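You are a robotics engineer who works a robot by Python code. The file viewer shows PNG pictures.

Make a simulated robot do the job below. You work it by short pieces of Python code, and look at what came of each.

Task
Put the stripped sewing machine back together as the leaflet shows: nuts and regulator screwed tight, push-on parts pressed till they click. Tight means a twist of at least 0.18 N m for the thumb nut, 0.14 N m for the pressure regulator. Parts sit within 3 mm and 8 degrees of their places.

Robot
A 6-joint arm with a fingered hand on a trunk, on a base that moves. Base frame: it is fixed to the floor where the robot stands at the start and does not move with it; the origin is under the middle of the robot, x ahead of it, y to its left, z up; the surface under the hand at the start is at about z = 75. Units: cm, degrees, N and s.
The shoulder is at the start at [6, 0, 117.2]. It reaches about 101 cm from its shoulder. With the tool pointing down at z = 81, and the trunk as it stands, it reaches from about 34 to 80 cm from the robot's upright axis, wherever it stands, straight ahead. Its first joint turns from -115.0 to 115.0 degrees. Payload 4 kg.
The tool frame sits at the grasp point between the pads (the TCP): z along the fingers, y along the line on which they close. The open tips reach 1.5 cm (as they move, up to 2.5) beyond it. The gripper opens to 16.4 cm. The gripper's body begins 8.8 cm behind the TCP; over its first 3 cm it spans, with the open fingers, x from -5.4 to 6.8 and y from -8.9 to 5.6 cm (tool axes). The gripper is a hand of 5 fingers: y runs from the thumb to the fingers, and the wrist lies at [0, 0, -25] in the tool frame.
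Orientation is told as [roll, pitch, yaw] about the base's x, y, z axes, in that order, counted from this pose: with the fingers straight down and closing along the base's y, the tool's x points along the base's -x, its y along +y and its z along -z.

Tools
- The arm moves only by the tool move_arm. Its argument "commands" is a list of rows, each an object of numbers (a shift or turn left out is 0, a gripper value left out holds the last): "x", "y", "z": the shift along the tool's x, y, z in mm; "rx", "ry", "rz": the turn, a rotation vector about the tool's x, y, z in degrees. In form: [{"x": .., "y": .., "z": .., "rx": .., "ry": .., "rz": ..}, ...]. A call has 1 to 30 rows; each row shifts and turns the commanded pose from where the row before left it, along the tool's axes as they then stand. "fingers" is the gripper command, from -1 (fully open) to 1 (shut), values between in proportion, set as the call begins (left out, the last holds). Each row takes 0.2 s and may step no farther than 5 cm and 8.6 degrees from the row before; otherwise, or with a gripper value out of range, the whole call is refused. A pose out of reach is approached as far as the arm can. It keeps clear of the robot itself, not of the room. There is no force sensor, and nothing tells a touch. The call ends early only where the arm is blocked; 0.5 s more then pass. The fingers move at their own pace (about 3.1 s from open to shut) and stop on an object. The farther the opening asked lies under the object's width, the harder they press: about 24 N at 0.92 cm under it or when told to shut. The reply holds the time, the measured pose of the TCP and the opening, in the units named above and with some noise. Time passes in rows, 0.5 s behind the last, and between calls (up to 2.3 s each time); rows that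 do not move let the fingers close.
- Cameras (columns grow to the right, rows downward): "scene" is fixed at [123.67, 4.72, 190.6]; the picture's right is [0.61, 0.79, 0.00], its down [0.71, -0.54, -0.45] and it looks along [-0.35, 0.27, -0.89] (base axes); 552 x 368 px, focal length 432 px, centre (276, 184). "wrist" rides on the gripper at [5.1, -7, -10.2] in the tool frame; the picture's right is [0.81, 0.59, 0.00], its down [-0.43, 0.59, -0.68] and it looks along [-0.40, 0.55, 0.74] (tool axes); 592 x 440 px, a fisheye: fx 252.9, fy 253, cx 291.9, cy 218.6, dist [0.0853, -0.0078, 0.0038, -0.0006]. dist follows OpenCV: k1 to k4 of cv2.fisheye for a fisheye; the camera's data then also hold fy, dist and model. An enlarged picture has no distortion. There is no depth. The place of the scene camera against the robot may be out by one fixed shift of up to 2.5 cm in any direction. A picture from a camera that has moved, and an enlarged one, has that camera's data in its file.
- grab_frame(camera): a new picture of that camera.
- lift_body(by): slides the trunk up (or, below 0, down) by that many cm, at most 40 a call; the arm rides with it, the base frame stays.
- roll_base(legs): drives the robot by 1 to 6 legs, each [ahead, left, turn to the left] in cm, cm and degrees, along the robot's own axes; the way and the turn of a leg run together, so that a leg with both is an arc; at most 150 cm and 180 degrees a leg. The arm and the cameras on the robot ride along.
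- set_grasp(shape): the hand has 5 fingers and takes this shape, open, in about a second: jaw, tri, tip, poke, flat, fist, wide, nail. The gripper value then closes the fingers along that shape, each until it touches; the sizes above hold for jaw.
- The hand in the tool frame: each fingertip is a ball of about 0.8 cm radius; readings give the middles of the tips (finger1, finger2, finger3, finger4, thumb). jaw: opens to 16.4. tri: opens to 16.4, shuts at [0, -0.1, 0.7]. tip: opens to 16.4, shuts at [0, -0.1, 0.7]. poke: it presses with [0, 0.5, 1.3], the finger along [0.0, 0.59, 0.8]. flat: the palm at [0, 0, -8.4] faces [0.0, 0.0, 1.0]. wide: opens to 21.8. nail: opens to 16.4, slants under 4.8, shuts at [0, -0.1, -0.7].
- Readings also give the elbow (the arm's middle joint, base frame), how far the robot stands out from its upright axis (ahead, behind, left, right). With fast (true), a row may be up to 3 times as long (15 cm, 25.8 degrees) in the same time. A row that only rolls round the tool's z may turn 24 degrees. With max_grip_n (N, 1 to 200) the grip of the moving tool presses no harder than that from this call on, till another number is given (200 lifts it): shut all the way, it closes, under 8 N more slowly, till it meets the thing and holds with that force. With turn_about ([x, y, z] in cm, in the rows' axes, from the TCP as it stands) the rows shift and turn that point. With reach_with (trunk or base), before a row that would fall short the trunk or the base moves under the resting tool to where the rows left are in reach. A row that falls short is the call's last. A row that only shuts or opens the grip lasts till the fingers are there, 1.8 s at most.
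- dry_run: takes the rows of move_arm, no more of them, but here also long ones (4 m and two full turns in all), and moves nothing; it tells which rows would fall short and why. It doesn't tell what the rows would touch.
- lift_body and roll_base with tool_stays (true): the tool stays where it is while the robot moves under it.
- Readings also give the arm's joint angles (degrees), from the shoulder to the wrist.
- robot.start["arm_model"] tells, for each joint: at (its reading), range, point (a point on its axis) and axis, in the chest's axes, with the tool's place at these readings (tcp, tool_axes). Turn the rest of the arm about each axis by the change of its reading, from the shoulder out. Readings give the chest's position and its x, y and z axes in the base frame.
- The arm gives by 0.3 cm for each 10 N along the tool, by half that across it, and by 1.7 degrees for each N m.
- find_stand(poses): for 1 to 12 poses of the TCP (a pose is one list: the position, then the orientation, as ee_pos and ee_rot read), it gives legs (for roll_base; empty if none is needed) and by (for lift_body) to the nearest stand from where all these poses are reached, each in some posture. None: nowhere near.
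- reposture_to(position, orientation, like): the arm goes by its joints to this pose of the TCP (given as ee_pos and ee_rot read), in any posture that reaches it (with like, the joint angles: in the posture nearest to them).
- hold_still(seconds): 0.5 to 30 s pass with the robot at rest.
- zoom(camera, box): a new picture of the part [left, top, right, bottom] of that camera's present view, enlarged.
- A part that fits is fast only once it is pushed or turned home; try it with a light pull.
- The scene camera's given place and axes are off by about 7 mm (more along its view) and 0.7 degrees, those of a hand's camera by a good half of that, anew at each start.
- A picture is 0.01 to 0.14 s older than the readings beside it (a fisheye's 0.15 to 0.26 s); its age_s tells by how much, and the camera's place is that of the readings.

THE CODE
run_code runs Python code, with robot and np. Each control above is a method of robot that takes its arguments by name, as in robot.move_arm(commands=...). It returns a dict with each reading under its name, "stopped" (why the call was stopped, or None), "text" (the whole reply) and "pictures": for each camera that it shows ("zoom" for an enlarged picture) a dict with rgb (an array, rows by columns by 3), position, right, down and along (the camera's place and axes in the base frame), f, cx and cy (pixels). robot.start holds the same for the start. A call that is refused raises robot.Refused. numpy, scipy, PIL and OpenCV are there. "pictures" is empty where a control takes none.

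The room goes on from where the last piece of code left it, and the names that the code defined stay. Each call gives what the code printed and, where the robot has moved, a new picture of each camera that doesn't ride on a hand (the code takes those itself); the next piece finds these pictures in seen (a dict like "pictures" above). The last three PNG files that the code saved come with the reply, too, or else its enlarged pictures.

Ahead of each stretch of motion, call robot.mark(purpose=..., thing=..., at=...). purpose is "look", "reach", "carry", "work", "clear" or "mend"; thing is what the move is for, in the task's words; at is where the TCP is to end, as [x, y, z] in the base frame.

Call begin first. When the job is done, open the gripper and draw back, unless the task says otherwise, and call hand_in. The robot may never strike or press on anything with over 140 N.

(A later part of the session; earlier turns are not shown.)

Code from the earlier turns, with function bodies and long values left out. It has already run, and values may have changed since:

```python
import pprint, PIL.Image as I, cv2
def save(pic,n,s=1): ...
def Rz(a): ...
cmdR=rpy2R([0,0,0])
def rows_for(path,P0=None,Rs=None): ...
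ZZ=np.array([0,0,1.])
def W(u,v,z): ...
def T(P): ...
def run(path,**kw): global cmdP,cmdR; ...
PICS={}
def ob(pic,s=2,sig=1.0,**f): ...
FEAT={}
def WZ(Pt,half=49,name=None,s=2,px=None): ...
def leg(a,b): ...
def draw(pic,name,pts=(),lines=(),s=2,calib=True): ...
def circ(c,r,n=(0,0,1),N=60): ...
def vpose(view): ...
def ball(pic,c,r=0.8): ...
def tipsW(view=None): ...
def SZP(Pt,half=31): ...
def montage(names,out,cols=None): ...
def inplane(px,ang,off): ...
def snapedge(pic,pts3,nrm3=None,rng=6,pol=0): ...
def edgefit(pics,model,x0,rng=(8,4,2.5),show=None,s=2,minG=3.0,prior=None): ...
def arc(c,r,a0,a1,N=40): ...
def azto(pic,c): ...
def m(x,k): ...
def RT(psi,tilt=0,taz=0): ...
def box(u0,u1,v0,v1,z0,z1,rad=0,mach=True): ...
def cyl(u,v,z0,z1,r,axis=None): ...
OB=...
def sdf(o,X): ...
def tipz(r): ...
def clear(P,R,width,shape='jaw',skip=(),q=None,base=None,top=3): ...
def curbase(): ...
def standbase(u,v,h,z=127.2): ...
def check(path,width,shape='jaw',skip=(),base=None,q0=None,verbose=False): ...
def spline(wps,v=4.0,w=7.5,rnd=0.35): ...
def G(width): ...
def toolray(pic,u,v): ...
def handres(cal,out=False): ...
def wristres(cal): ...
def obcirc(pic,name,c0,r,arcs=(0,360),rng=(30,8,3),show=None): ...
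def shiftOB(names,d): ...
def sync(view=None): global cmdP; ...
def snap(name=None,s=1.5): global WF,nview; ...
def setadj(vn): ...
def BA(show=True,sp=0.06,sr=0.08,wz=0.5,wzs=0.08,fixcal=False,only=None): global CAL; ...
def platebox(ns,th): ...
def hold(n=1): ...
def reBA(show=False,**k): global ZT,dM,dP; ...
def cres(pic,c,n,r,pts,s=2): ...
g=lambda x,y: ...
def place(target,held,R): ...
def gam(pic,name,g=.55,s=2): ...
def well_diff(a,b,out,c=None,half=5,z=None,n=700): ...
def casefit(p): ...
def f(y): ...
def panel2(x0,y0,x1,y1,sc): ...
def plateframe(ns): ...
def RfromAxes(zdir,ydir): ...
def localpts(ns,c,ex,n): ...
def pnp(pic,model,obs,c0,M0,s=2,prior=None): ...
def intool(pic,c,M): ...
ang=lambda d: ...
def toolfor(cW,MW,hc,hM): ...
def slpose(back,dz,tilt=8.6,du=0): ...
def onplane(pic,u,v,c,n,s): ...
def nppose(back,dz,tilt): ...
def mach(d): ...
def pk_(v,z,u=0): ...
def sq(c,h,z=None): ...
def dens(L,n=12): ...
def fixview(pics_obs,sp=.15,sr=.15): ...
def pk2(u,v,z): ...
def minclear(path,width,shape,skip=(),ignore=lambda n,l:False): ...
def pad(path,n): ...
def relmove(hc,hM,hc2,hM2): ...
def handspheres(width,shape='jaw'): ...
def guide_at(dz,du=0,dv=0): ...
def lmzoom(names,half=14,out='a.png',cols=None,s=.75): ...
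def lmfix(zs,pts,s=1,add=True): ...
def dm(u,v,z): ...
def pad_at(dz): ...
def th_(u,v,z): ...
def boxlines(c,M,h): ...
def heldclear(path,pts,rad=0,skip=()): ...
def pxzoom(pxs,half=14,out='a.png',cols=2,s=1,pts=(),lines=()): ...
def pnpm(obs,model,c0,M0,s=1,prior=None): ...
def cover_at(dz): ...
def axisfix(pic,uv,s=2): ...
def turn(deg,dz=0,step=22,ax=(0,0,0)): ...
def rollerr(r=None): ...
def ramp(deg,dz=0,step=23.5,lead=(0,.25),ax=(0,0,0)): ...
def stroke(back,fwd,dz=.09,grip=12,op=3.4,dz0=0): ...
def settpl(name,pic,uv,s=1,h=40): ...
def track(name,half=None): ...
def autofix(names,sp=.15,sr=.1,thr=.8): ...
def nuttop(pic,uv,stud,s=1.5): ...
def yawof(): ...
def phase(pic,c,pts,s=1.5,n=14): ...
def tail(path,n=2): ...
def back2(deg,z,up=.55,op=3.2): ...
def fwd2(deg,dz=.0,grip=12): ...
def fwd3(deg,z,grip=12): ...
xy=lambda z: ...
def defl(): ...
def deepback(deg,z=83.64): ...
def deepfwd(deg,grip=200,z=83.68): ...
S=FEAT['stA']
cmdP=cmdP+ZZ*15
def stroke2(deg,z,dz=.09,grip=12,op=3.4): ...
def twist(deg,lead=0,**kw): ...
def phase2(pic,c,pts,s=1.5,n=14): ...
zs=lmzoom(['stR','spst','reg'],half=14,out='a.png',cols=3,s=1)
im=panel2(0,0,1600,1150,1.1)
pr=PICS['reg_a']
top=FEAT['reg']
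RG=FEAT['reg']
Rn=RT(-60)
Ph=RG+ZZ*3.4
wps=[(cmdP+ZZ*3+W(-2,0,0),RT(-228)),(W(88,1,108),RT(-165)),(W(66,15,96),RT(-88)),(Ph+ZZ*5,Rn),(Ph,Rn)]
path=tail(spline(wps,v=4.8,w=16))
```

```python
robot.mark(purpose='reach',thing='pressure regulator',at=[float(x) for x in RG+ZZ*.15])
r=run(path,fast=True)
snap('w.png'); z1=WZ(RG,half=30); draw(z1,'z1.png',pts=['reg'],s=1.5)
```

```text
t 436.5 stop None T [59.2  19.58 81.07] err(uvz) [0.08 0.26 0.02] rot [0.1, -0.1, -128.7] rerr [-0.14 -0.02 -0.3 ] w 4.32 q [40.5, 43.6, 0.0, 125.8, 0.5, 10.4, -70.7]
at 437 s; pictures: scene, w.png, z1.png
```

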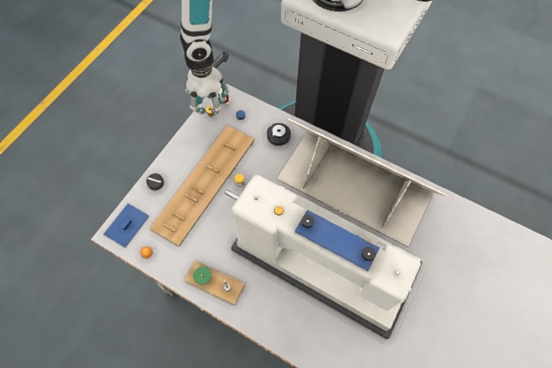

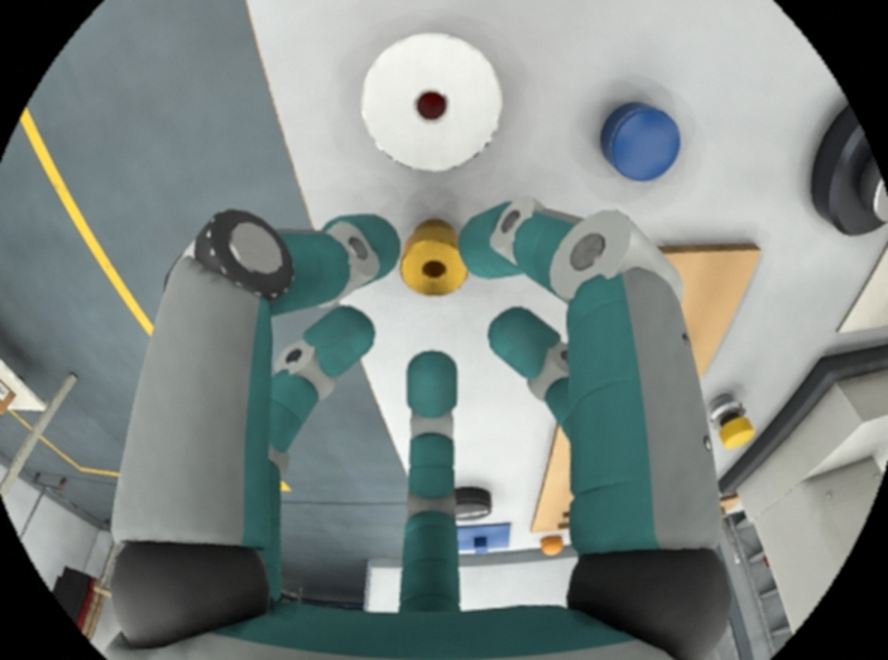

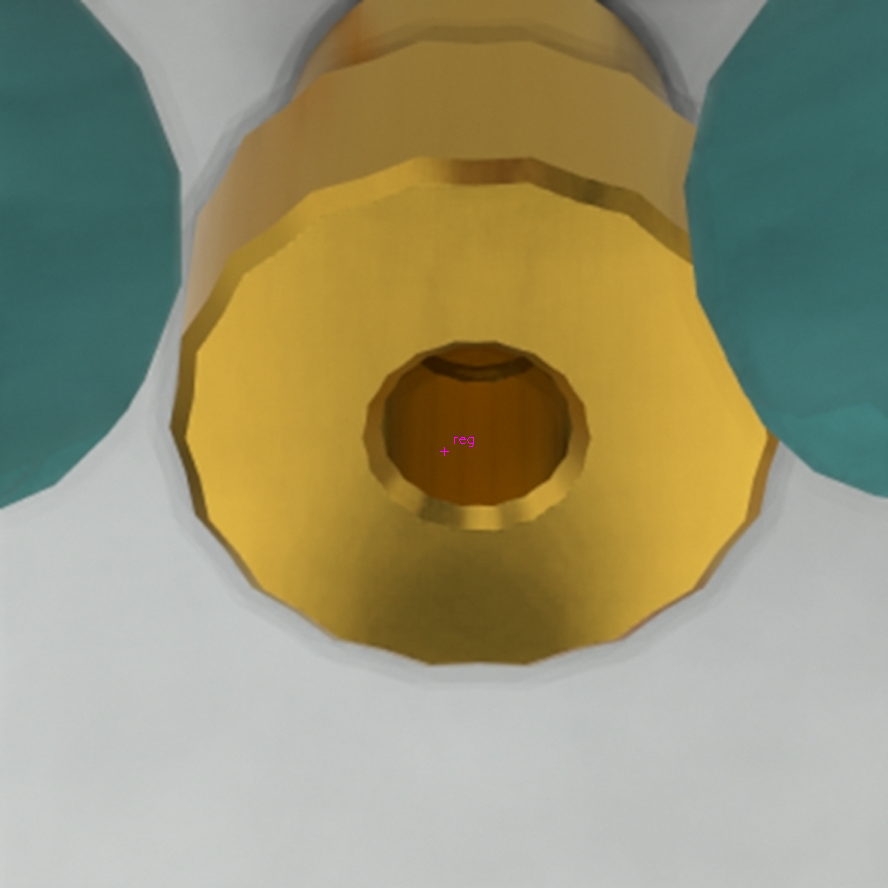

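```python
ob(z1,s=1.5,reg=(477,436))
PICS['spool_b']=WZ(None,px=np.array([432,102])/1.5,half=66,name='z1.png',s=1.5)
PICS['bcap_b']=WZ(None,px=np.array([641,142])/1.5,half=40,name='z2.png',s=1.5)
PICS['ten_b']=WZ(None,px=np.array([731,421])/1.5,half=24,name='z3.png',s=1.5)
```

```text
at 437 s; pictures: z1.png, z2.png, z3.png
```

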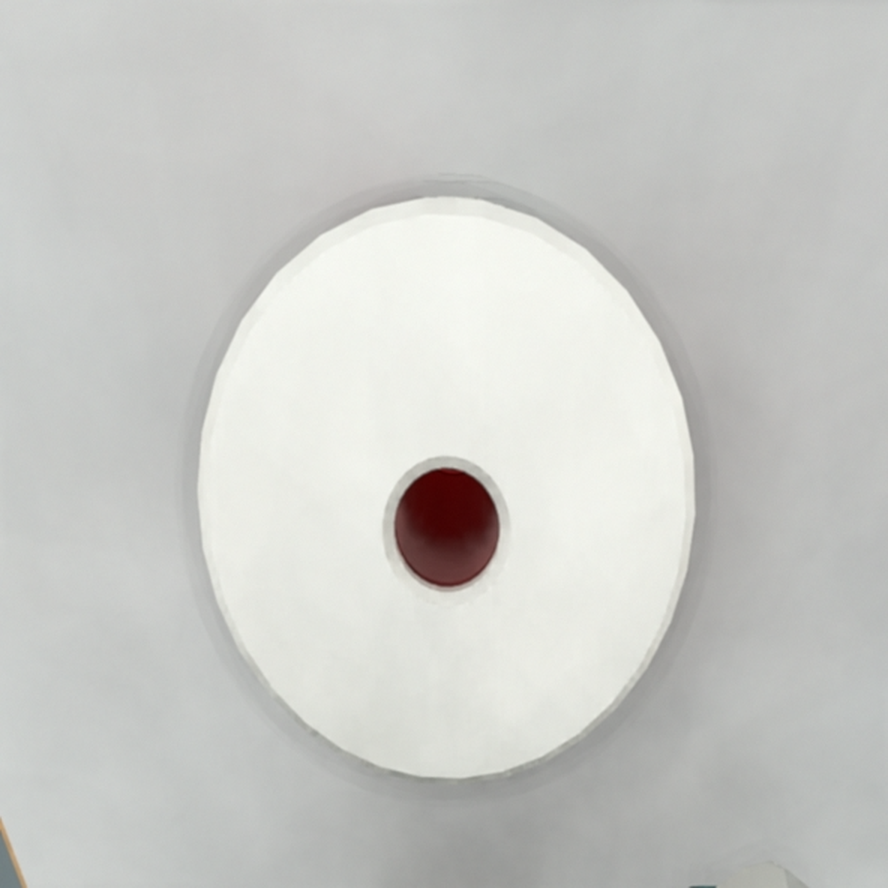

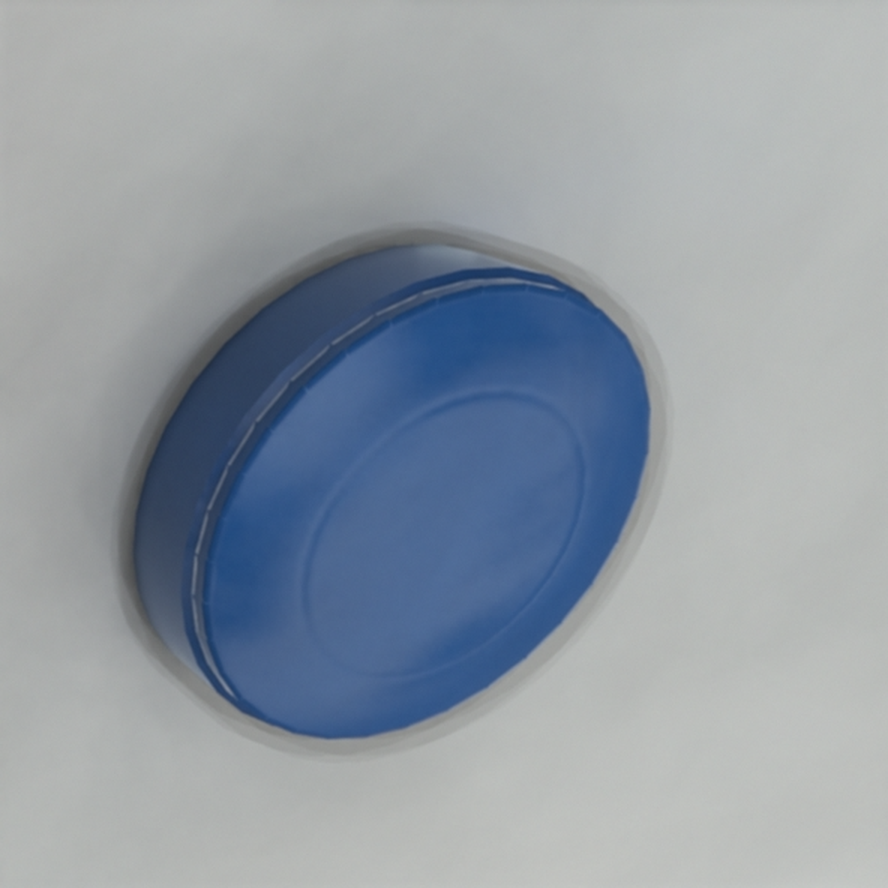

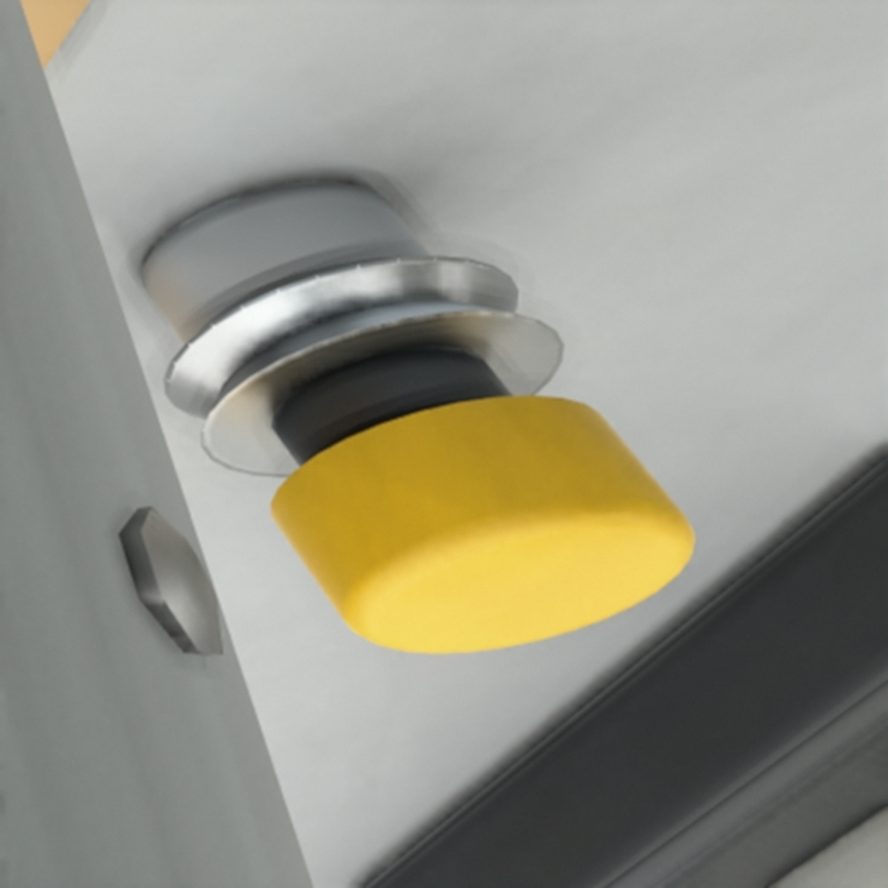

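```python
ob(PICS['spool_b'],s=1.5,spool=(447,529))
BA(show=['reg','spool'],wz=.95,wzs=.08); sync(); RG=FEAT['reg']
Pg=RG+ZZ*.15
path=tail(spline([(Pg+ZZ*1.4,Rn),(Pg,Rn)],v=1.5)); check(path,4.4,skip=('p_reg',))
r=run(path)
r=run(hold(),fingers=1,max_grip_n=12); defl()
snap('w.png'); z1=WZ(RG,half=42,name='z1.png',s=1.5)
```

```text
cost 123.1 cal [ 0.02  0.39  0.94  0.06  0.01  0.02  0.43  1.38 -0.3  -0.15 -0.72 -0.4 ] sd wt [0.02 0.02 0.06] last view [-0.09 -0.09  0.01 -0.02  0.03 -0.01]
reg [59.14 19.33 77.65] w0:0.4 w4:0.3 w28:0.1 w62:0.0 w122:0.1 w123:0.0
spool [59.87 26.03 80.34] s:0.5 w0:0.5 w28:0.1 w123:0.1
sync [-0.07  0.08 -0.07]
ikerr 0.00 q end [ 40.  49.   0. 123.  -1.   8. -69.] j6 [ 8. 10.] maxstep 2.0 [(1.1, 'p_spool', 'f1'), (1.1, 'table', 'nail'), (3.4, 'p_rack', 'f2'), (3.8, 'p_cap', 'f1')]
t 438.0 stop None T [59.2  19.43 77.86] err(uvz) [0.06 0.1  0.06] rot [0.1, -0.1, -128.7] rerr [-0.14 -0.02 -0.3 ] w 4.32 q [40.3, 49.1, 0.0, 123.4, 0.8, 7.4, -70.8]
t 439.3 stop None T [59.22 19.45 77.83] err(uvz) [0.08 0.12 0.03] rot [0.1, 0.0, -128.7] rerr [-0.06 -0.08 -0.3 ] w 2.35 q [40.4, 49.1, 0.0, 123.4, 0.8, 7.4, -70.9]
defl [-1.3 -2.4 -0.8  0.3  0.6] r [1.99 1.98 2.07 2.   1.86] z [0.63 0.68 0.68 0.7  0.58] roll 0.3
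at 439 s; pictures: scene, w.png, z1.png
```

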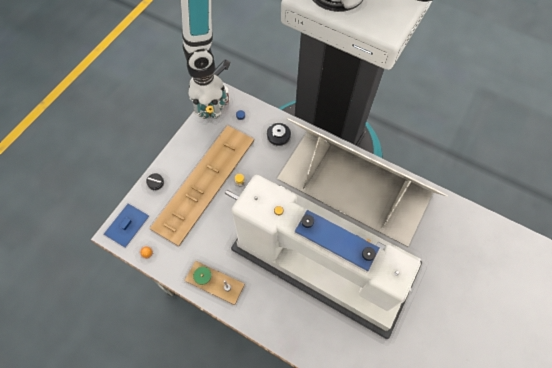

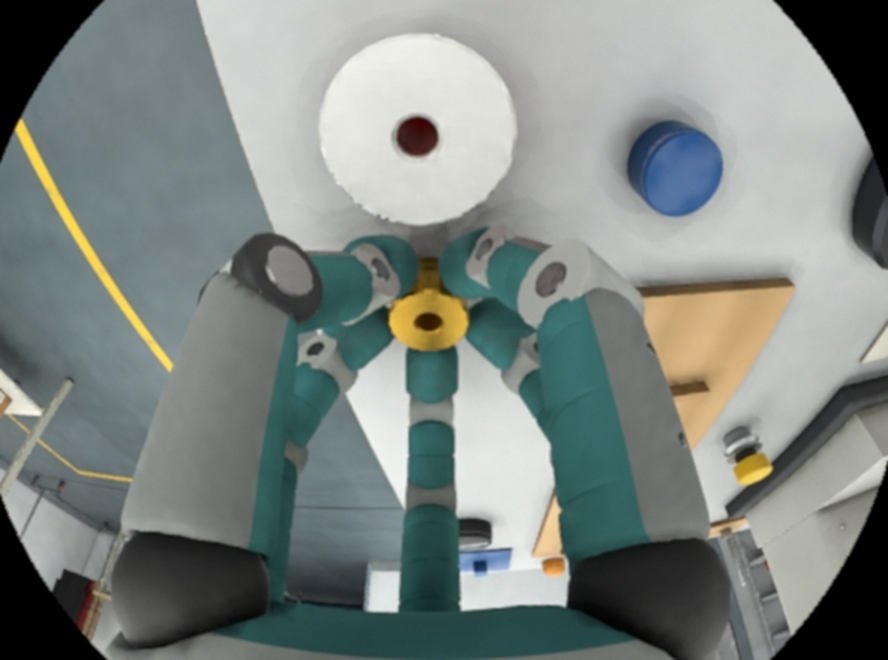

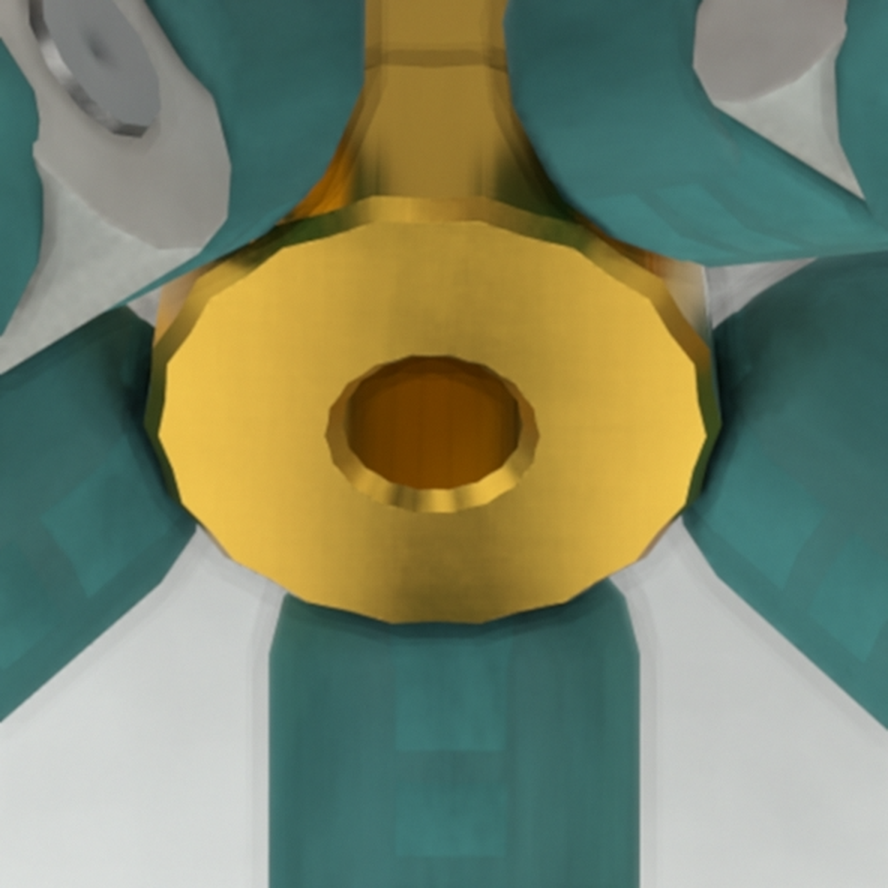

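```python
PICS['bcap_c']=WZ(None,px=np.array([675,168])/1.5,half=45)
OB.pop('p_reg',None); S=FEAT['stR']
Rs_=RT(108); Ph=S+ZZ*(2.9+1.4)
wps=[(cmdP+ZZ*6,Rn),(W(70,12,102),RT(-15)),(W(88,2,112),RT(30)),(Ph+W(-6,1,3.2),RT(102)),(Ph+W(0,0,1.6),Rs_),(Ph,Rs_)]
path=tail(spline(wps,v=4.8,w=13)); print(len(path)); check(path,2.35); print(heldclear(path,[[0,0,2]],1.2))
d=robot.dry_run(commands=rows_for(path))['text']; print(d)
if d.startswith('every'):
    robot.mark(purpose='carry',thing='pressure regulator',at=[float(S[0]),float(S[1]),106.6])
    r=run(path,fast=True); defl()
    snap('w.png'); z1=WZ(Ph-ZZ*2,half=55); draw(z1,'z1.png',pts=['stR'],s=1.5)
```

```text
23
ikerr 0.00 q end [ -37.   57.    0.   44.   -0.   78. -160.] j6 [10. 79.] maxstep 13.0 [(1.6, 'p_spool', 'f1'), (2.8, 'stR', 'nail'), (3.1, 'nutB', 'f1'), (3.1, 'stB', 'f1')]
(1.1, 'stR')
every row is in reach
fingertips at the last pose, as now bent (base frame): [[121.0, 37.7, 108.2], [120.1, 39.7, 108.1], [122.0, 41.3, 108.1], [123.9, 40.0, 108.2], [123.3, 37.8, 108.2]]
t 445.2 stop None T [127.98  -8.42 108.9 ] err(uvz) [ 0.09 -0.01  0.17] rot [0.1, -0.1, 39.5] rerr [ 0.14 -0.01 -0.1 ] w 2.2 q [-37.4, 56.1, 0.0, 46.0, 0.1, 77.8, -160.6]
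defl [ 1.7 -0.2  0.2  0.2  0.3] r [1.81 1.95 2.   1.88 1.83] z [0.55 0.53 0.6  0.61 0.61] roll 0.1
at 445 s; pictures: scene, w.png, z1.png
```

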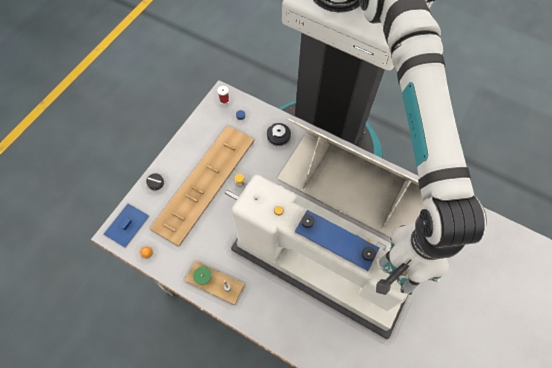

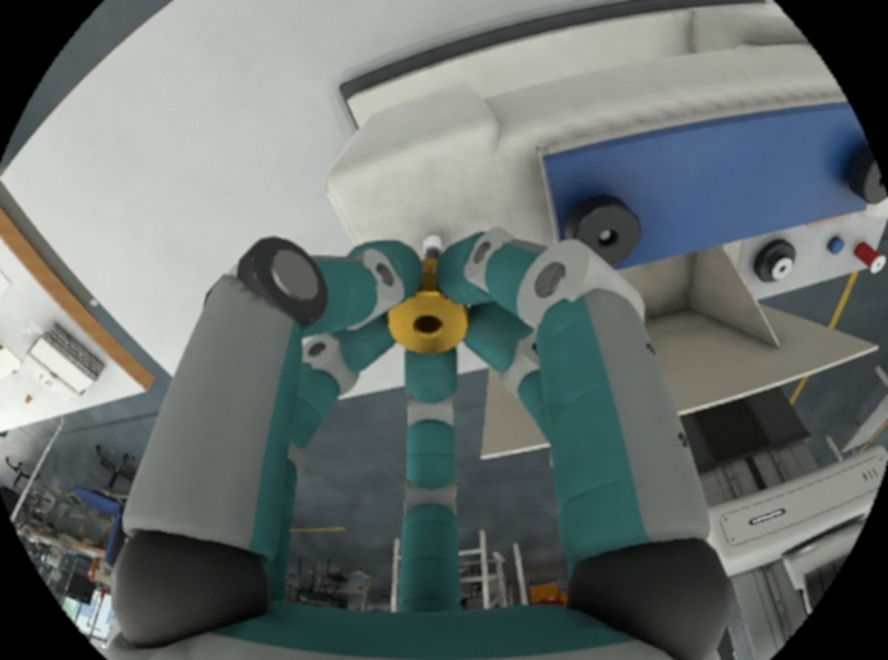

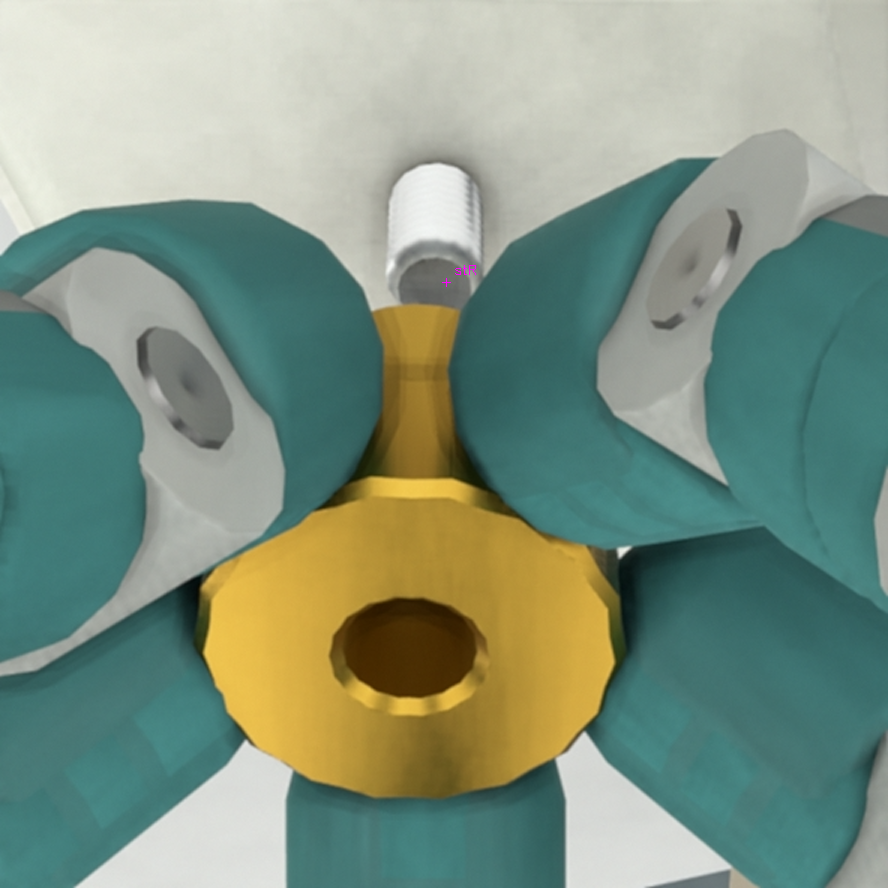

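```python
za=WZ(None,px=np.array([428,322])/1.5,half=32,name='z1.png',s=1.5)
zb=WZ(None,px=np.array([430,262])/1.5,half=22,name='z2.png',s=1.5)
```

```text
at 445 s; pictures: z1.png, z2.png
```

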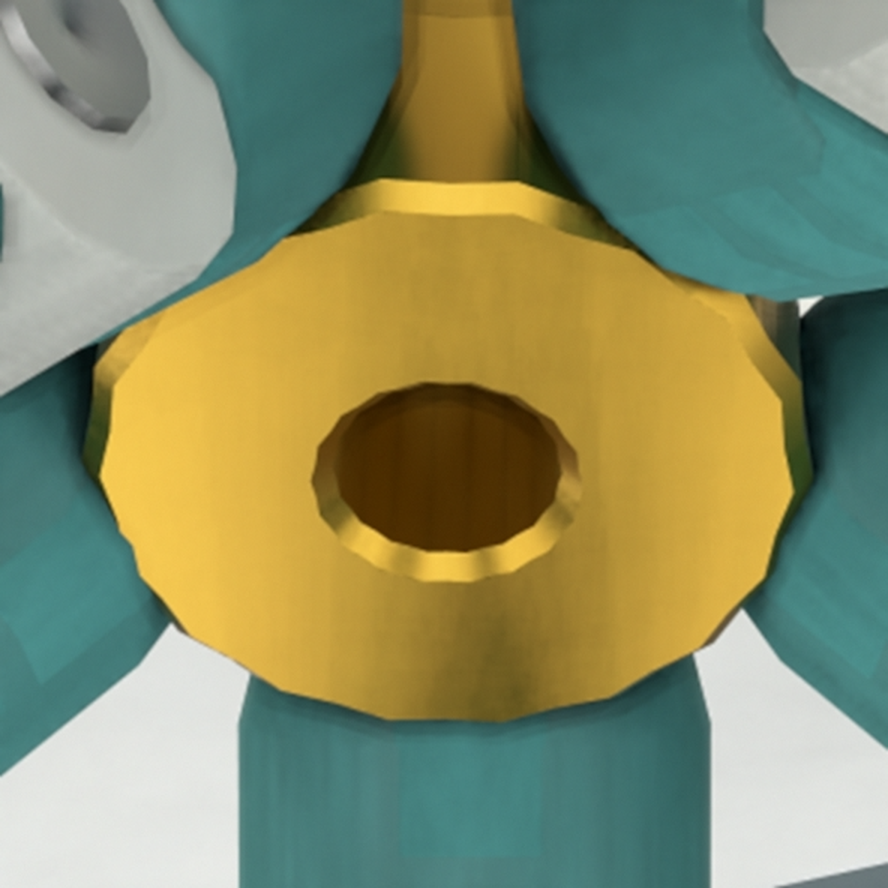

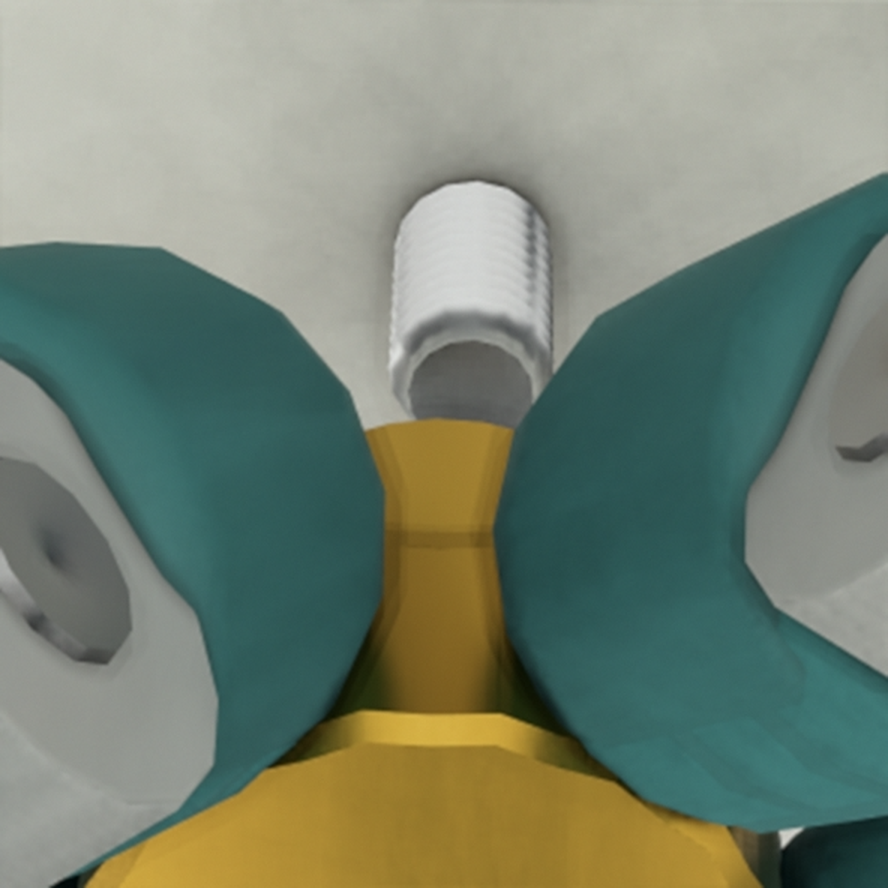

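```python
_,Rin,_=phase2(PICS['reg_a'],RG,[(495,188),(580,199),(646,243),(679,318),(160,556),(165,452),(220,357),(161,625),(194,683),(255,720),(330,730)],n=18); print(Rin)
ob(zb,s=1.5,stR=(471,392)); fixview([(zb,{'stR':(471*2/1.5,392*2/1.5)})])
Pv,Rv=vpose(WF['view'])
obsv={0:(377,211),1:(513,214),4:(780,400),5:(793,490),6:(765,578),8:(610,697),9:(500,721),10:(388,718),11:(280,690),14:(101,475),15:(114,388)}
a0=-54-10
model={k:Rin*np.array([np.cos(np.radians(a0+20*k)),np.sin(np.radians(a0+20*k)),0]) for k in obsv}
c,M=pnp(za,model,obsv,Pv,Rv,s=1.5); hc,hM=intool(za,c,M); print('top',hc,'axis',hM[:,2],'bottom',hc+2.75*hM[:,2])
th=np.radians(np.arange(0,361,5)); ring=lambda r,z: [c+M@np.array([r*np.cos(t),r*np.sin(t),z]) for t in th]
draw(zb,'z2.png',lines=[ring(1.0,2.75),ring(1.39,1.1),ring(Rin,0)],pts=['stR'],s=1.5)
print('stud in tool',Rv.T@(S-Pv))
```

```text
1.3300388584152778
fix [-0.09 -0.01 -0.02] [-0.01  0.02  0.01] res mm [0.03]
pnp rms px 1.59
top [-0.17  0.08  0.16] axis [0.01 0.01 1.  ] bottom [-0.14  0.1   2.91]
stud in tool [0.03 0.03 4.38]
at 445 s; pictures: z2.png
```

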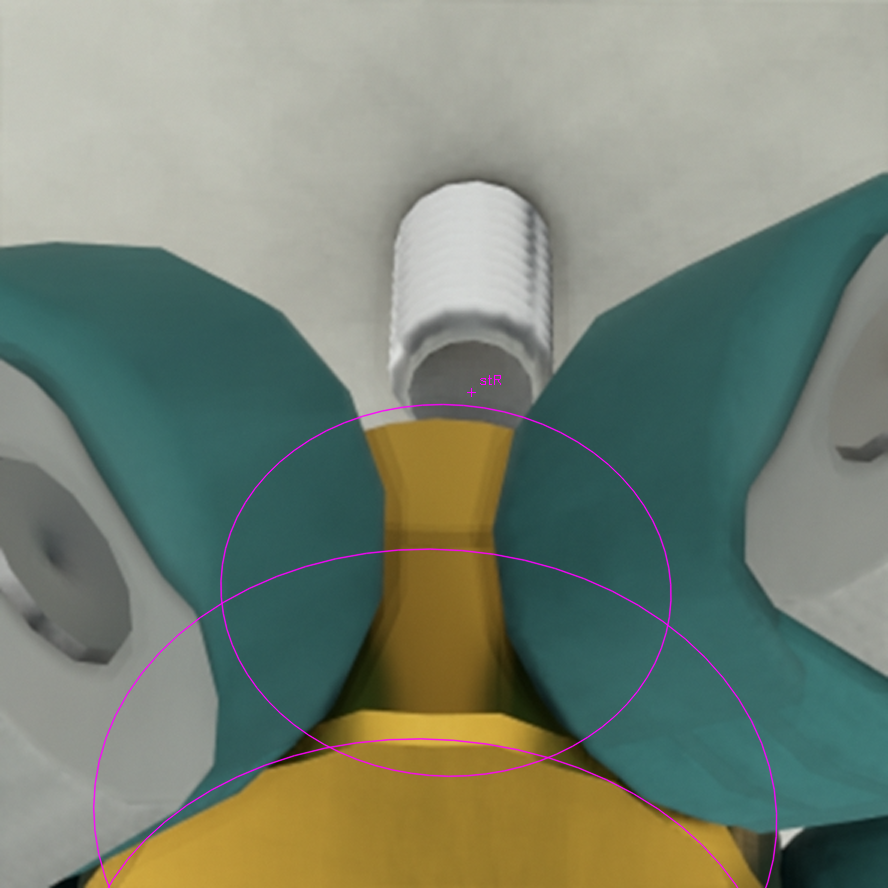

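```python
sync()
nb=np.array([-.12,.08,2.87]); Pg=S-ZZ*.95-Rs_@nb; print(T(Pg))
path=tail(spline([(Pg+ZZ*1.4,Rs_),(Pg,Rs_)],v=.7))
r=run(path); defl()
snap('w.png'); z1=WZ(Pg-ZZ*1.2,half=50,name='z1.png',s=1.5)
```

```text
sync [ 0.04 -0.04  0.08]
[127.8   -8.52 106.35]
t 446.7 stop None T [127.78  -8.44 106.21] err(uvz) [-0.02  0.08 -0.14] rot [0.2, -0.1, 39.5] rerr [ 0.22  0.05 -0.1 ] w 2.25 q [-37.2, 57.0, 0.0, 48.1, 0.2, 74.9, -160.7]
defl [ 1.7 -0.2  0.2 -2.1  0.3] r [1.81 1.95 2.   2.01 1.83] z [0.55 0.53 0.6  0.6  0.61] roll 0.1
at 447 s; pictures: scene, w.png, z1.png
```

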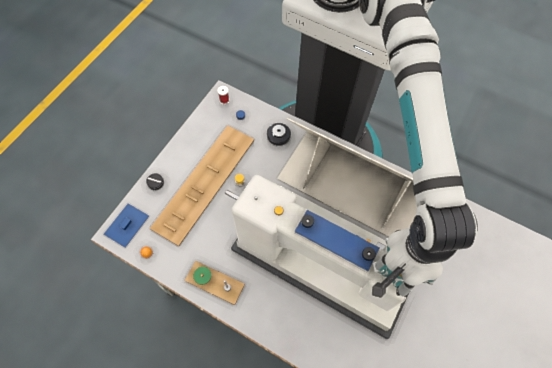

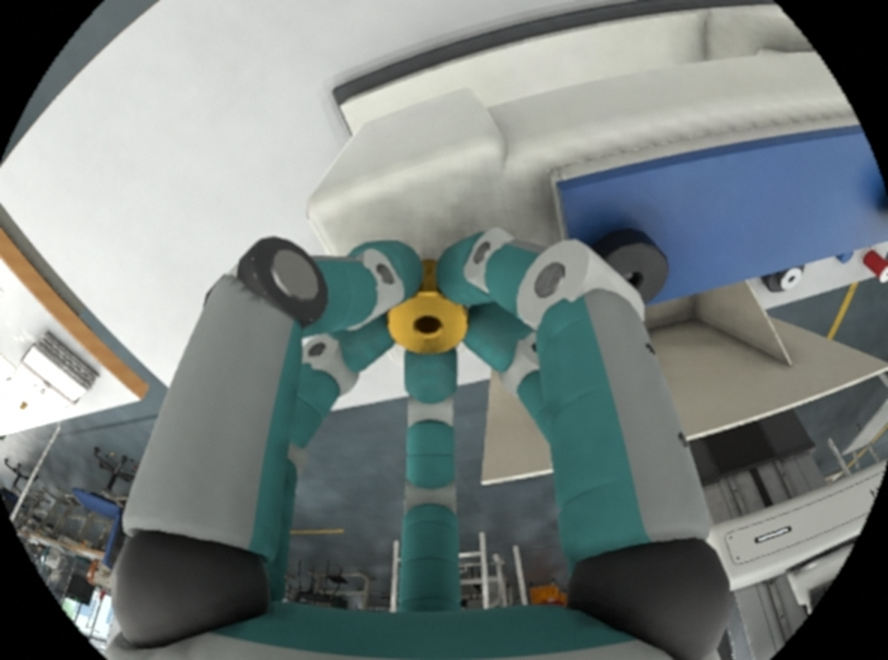

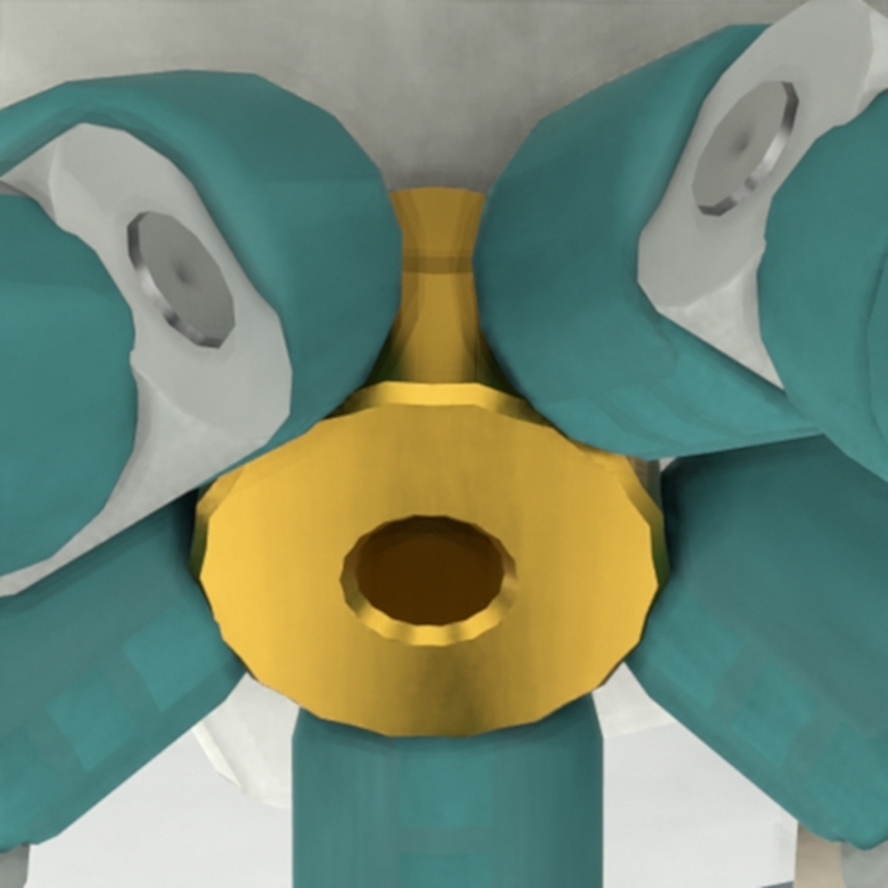

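```python
for z,wd in [(106.2,2.3),(106.0,2.3),(105.9,2.3),(106.0,3.6)]:
    pth=[(np.array([S[0],S[1],z]),RT(ps)) for ps in range(108,36,-4)]
    print(z,wd,minclear(pth,wd,'jaw',skip=('stR',)))
zs=lmzoom(['CC','stB'],half=20,out='a.png',cols=2,s=1)
```

```text
106.2 2.3 (0.6, 'stB', 'f1')
106.0 2.3 (0.5, 'nutB', 'f1')
105.9 2.3 (0.4, 'nutB', 'f1')
106.0 3.6 (0.2, 'nutB', 'f1')
at 447 s; pictures: a.png
```

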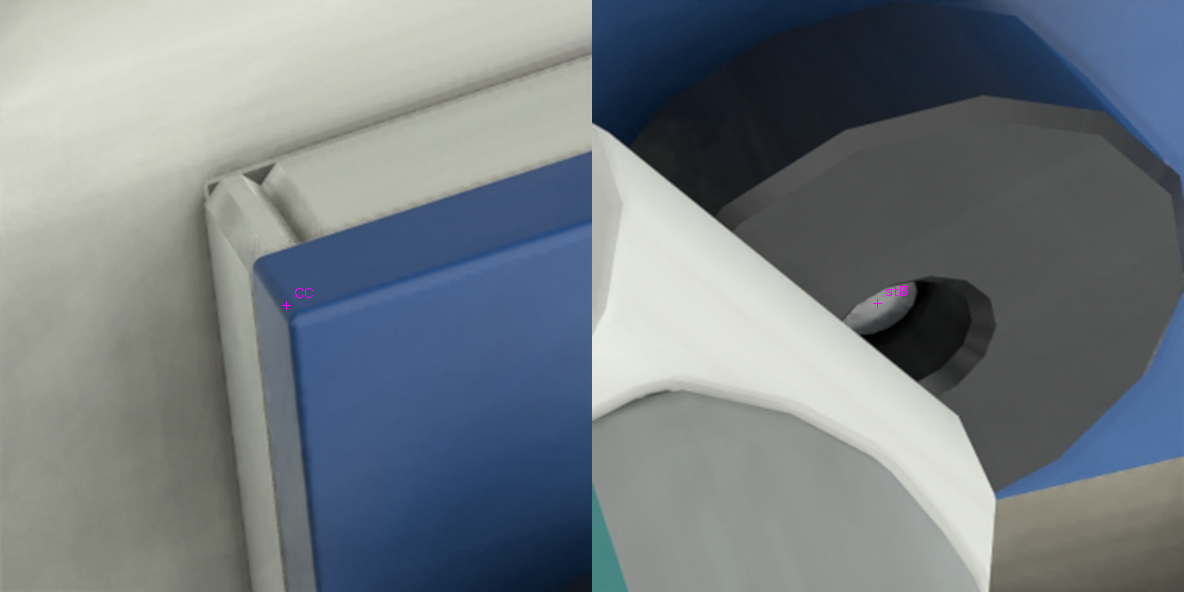

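```python
robot.mark(purpose='work',thing='pressure regulator',at=[float(S[0]),float(S[1]),106.1])
P_=W(T(S)[0]-.03,T(S)[1]-.04,106.22); R_=cmdR.copy(); n=14; a=np.cumsum(np.r_[6,np.full(n,(326-17)/n),11])
r=run([(P_-ZZ*.12*x/326,R_@Rz(x)) for x in a]); defl()
snap(); z3=WZ(S+ZZ*1.2,half=50,name='z3.png',s=1)
def ret(deg,z,op=3.5):
    P_=np.array([cmdP[0],cmdP[1],z]); R_=cmdR.copy(); n=int(np.ceil((deg-15)/23.5)); a=np.cumsum(np.r_[.1,6,np.full(n,(deg-14.1)/n),8])
    return run([(cmdP.copy() if i==0 else P_,R_@Rz(-x)) for i,x in enumerate(a)],fingers=G(op))
def fwd(deg,dz=.08,grip=12):
    P_=cmdP.copy(); R_=cmdR.copy(); n=int(np.ceil((deg-17)/23.5)); a=np.cumsum(np.r_[.05,.05,7,np.full(n,(deg-17.1)/n),10])
    run([(P_-ZZ*dz*x/deg,R_@Rz(x)) for x in a],fingers=1,max_grip_n=grip); return defl()
ret(326,106.25)
snap(); z1=WZ(S+ZZ*1.0,half=50,name='z1.png',s=1.5); zs=lmzoom(['CC'],half=20,out='a.png',cols=1,s=1)
```

```text
t 450.3 stop None T [127.8   -8.41 106.12] err(uvz) [-0.05  0.04  0.02] rot [0.1, -0.1, 73.6] rerr [0.12 0.07 0.  ] w 2.26 q [-37.3, 57.1, 0.0, 48.0, 0.1, 74.8, 165.3]
defl [-1.4 -0.2  0.2  3.6  0.9] r [1.8  1.95 2.   1.96 1.88] z [0.61 0.53 0.6  0.63 0.59] roll -0.0
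t 454.4 stop None T [127.76  -8.42 106.12] err(uvz) [-0.09  0.03 -0.13] rot [0.1, 0.1, 39.4] rerr [ 0.01  0.14 -0.2 ] w 3.53 q [-37.3, 57.1, 0.0, 48.0, 0.0, 74.9, -160.5]
at 454 s; pictures: scene, z3.png, z1.png, a.png
```

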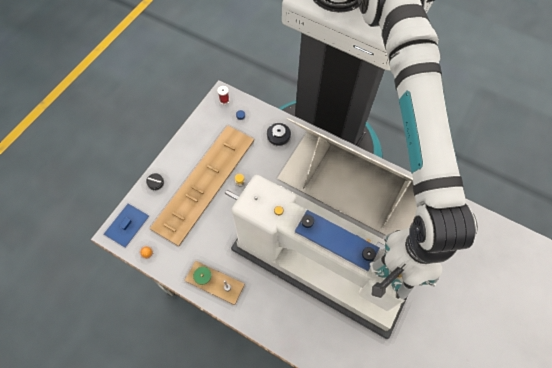

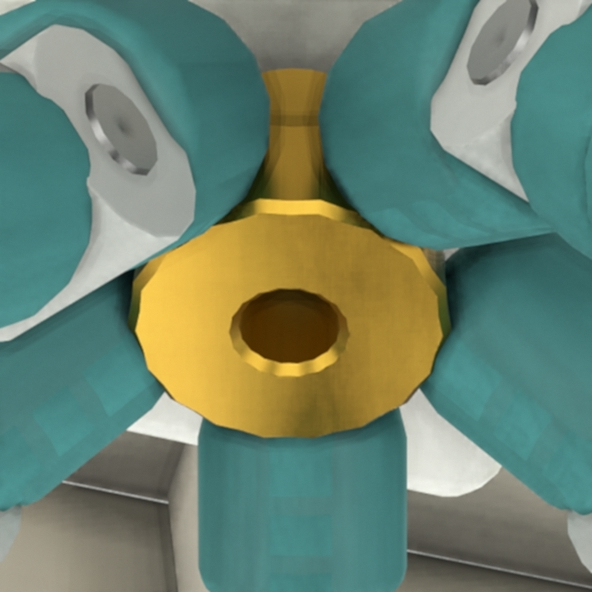

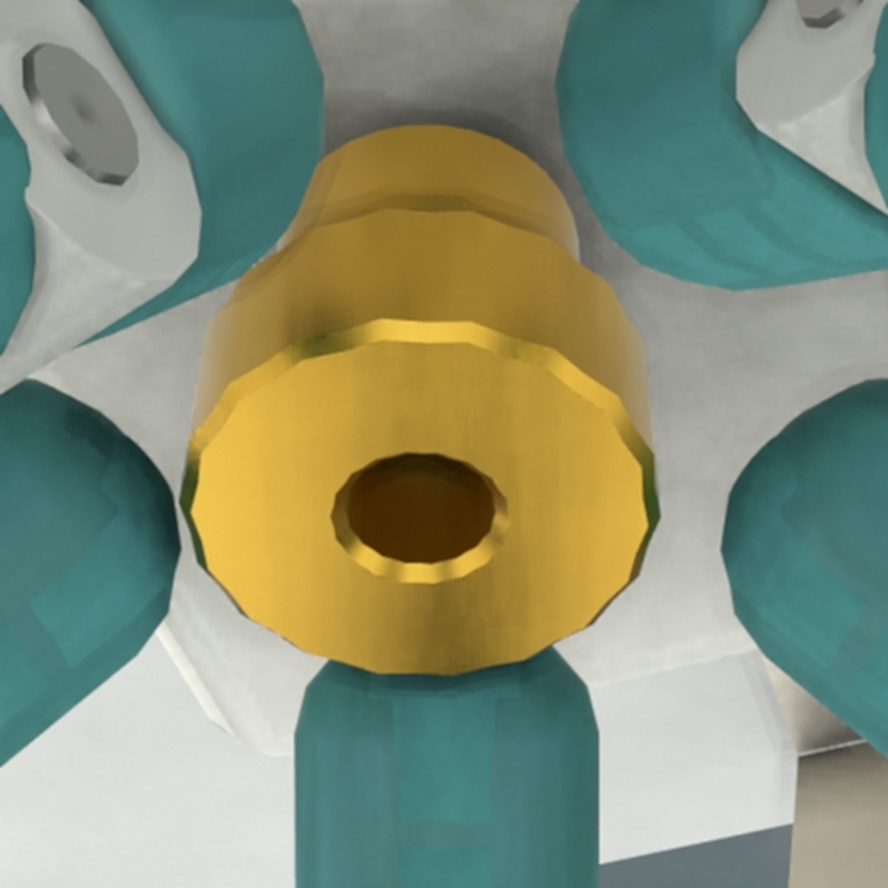

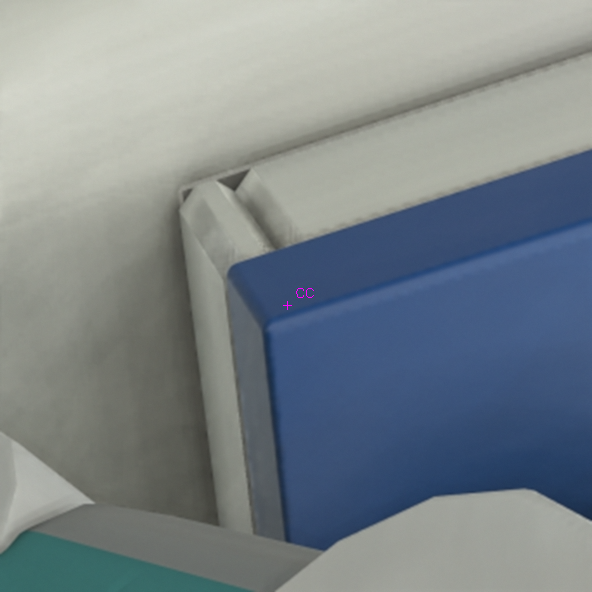

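```python
lmfix(zs,{'CC':(268,324)},s=1,add=False); print('top rel stud',nuttop(z1,(420,517),S),T(vpose(WF['view'])[0]),'cmd',T(cmdP))
dd=vpose(WF['view'])[0]-S; dd[2]=0; print(T(dd))
P_=cmdP-dd*.8; R_=cmdR.copy(); n=14; a=np.cumsum(np.r_[.05,.05,7,np.full(n,(326-17.1)/n),10])
run([(P_-ZZ*.08*x/326,R_@Rz(x)) for x in a],fingers=1,max_grip_n=12); az=defl()
if az[:4].mean()>-6:
    ret(326,106.22); snap(); z1=WZ(S+ZZ*1.0,half=50,name='z1.png',s=1.5); zs=lmzoom(['CC'],half=20,out='a.png',cols=1,s=1)
else: snap(); z1=WZ(S+ZZ*1.0,half=50,name='z1.png',s=1.5)
```

```text
fix [-0.09 -0.06 -0.01] [-0.02  0.01  0.01] res mm [0.03]
top rel stud [ 0.06 -0.02  1.52] [127.77  -8.53 106.1 ] cmd [127.85  -8.45 106.25]
[-0.11 -0.12  0.  ]
t 458.3 stop None T [127.9   -8.52 106.14] err(uvz) [-0.04 -0.16 -0.03] rot [0.2, -0.1, 73.3] rerr [ 0.15  0.16 -0.3 ] w 2.31 q [-37.3, 57.0, 0.0, 48.2, 0.1, 74.6, 165.4]
defl [ 2.4  2.2 -1.9 -1.5  0.6] r [1.79 1.96 1.98 2.04 1.86] z [0.68 0.59 0.6  0.63 0.67] roll 0.3
t 462.1 stop None T [127.92  -8.3  106.21] err(uvz) [-0.03  0.06 -0.01] rot [0.2, -0.2, 39.6] rerr [ 0.28 -0.03  0.  ] w 3.55 q [-37.4, 57.0, 0.0, 48.2, 0.2, 74.8, -160.7]
at 462 s; pictures: scene, z1.png, a.png
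```

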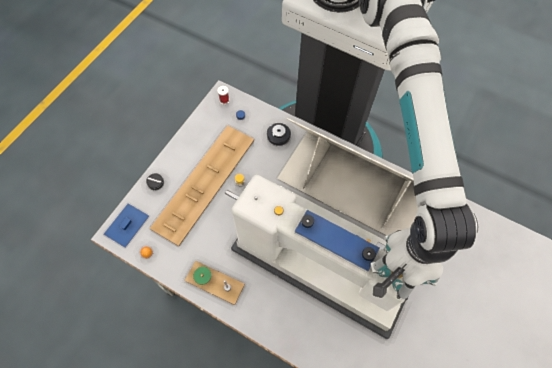

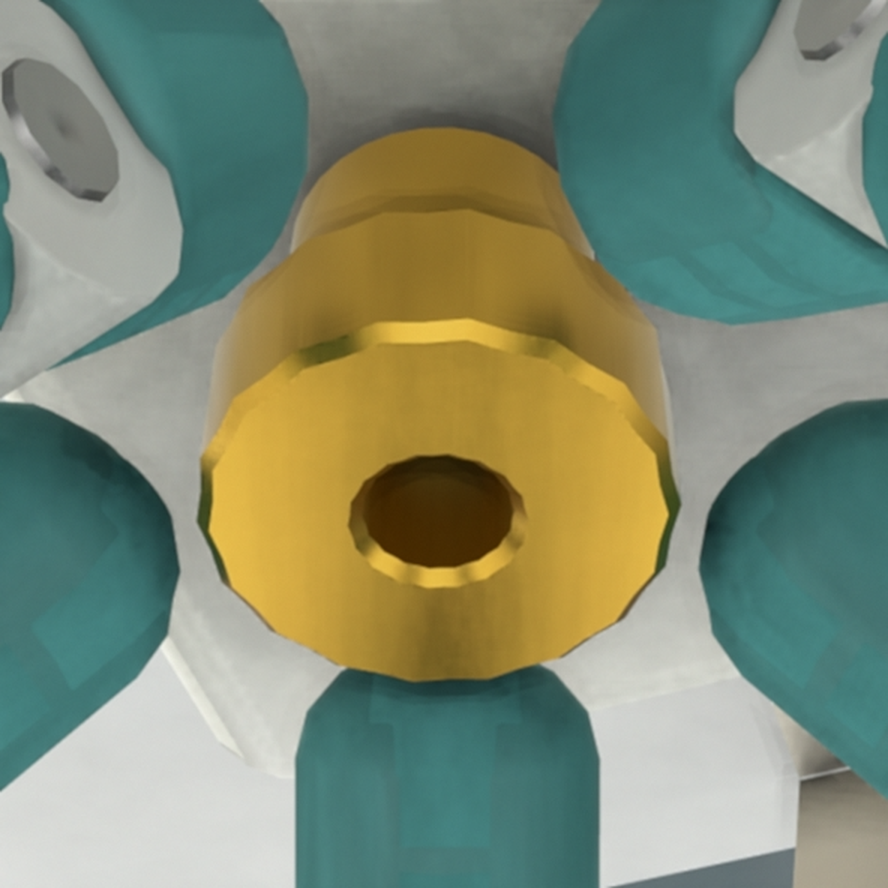

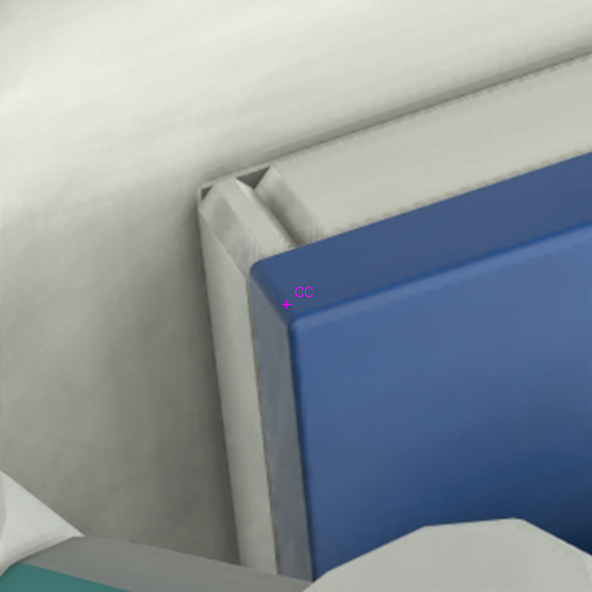

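```python
lmfix(zs,{'CC':(291,322)},s=1,add=False); print('top rel stud',nuttop(z1,(438,521),S),T(vpose(WF['view'])[0]))
# stud radius and the head's top from the earlier zoom
for zz in (103.2,103.1,103.0,102.9,102.8):
    X=np.array([onplane(zb,u,v,W(0,0,zz),ZZ,1.5) for u,v in [(395,237),(413,203),(447,183),(478,181),(505,187),(535,205),(550,228)]]); print(zz,np.round(np.linalg.norm((X-S)[:,:2],axis=1),2))
```

```text
fix [ 0.01 -0.07 -0.03] [-0.01 -0.01  0.  ] res mm [0.02]
top rel stud [ 0.06 -0.02  1.54] [127.92  -8.47 106.15]
103.2 [0.41 0.43 0.44 0.44 0.43 0.43 0.42]
103.1 [0.4  0.4  0.39 0.38 0.38 0.4  0.4 ]
103.0 [0.4  0.37 0.34 0.33 0.33 0.36 0.39]
102.9 [0.4  0.34 0.29 0.27 0.29 0.34 0.39]
102.8 [0.42 0.33 0.25 0.22 0.24 0.32 0.39]
at 462 s; pictures: none, as the robot has not moved
```

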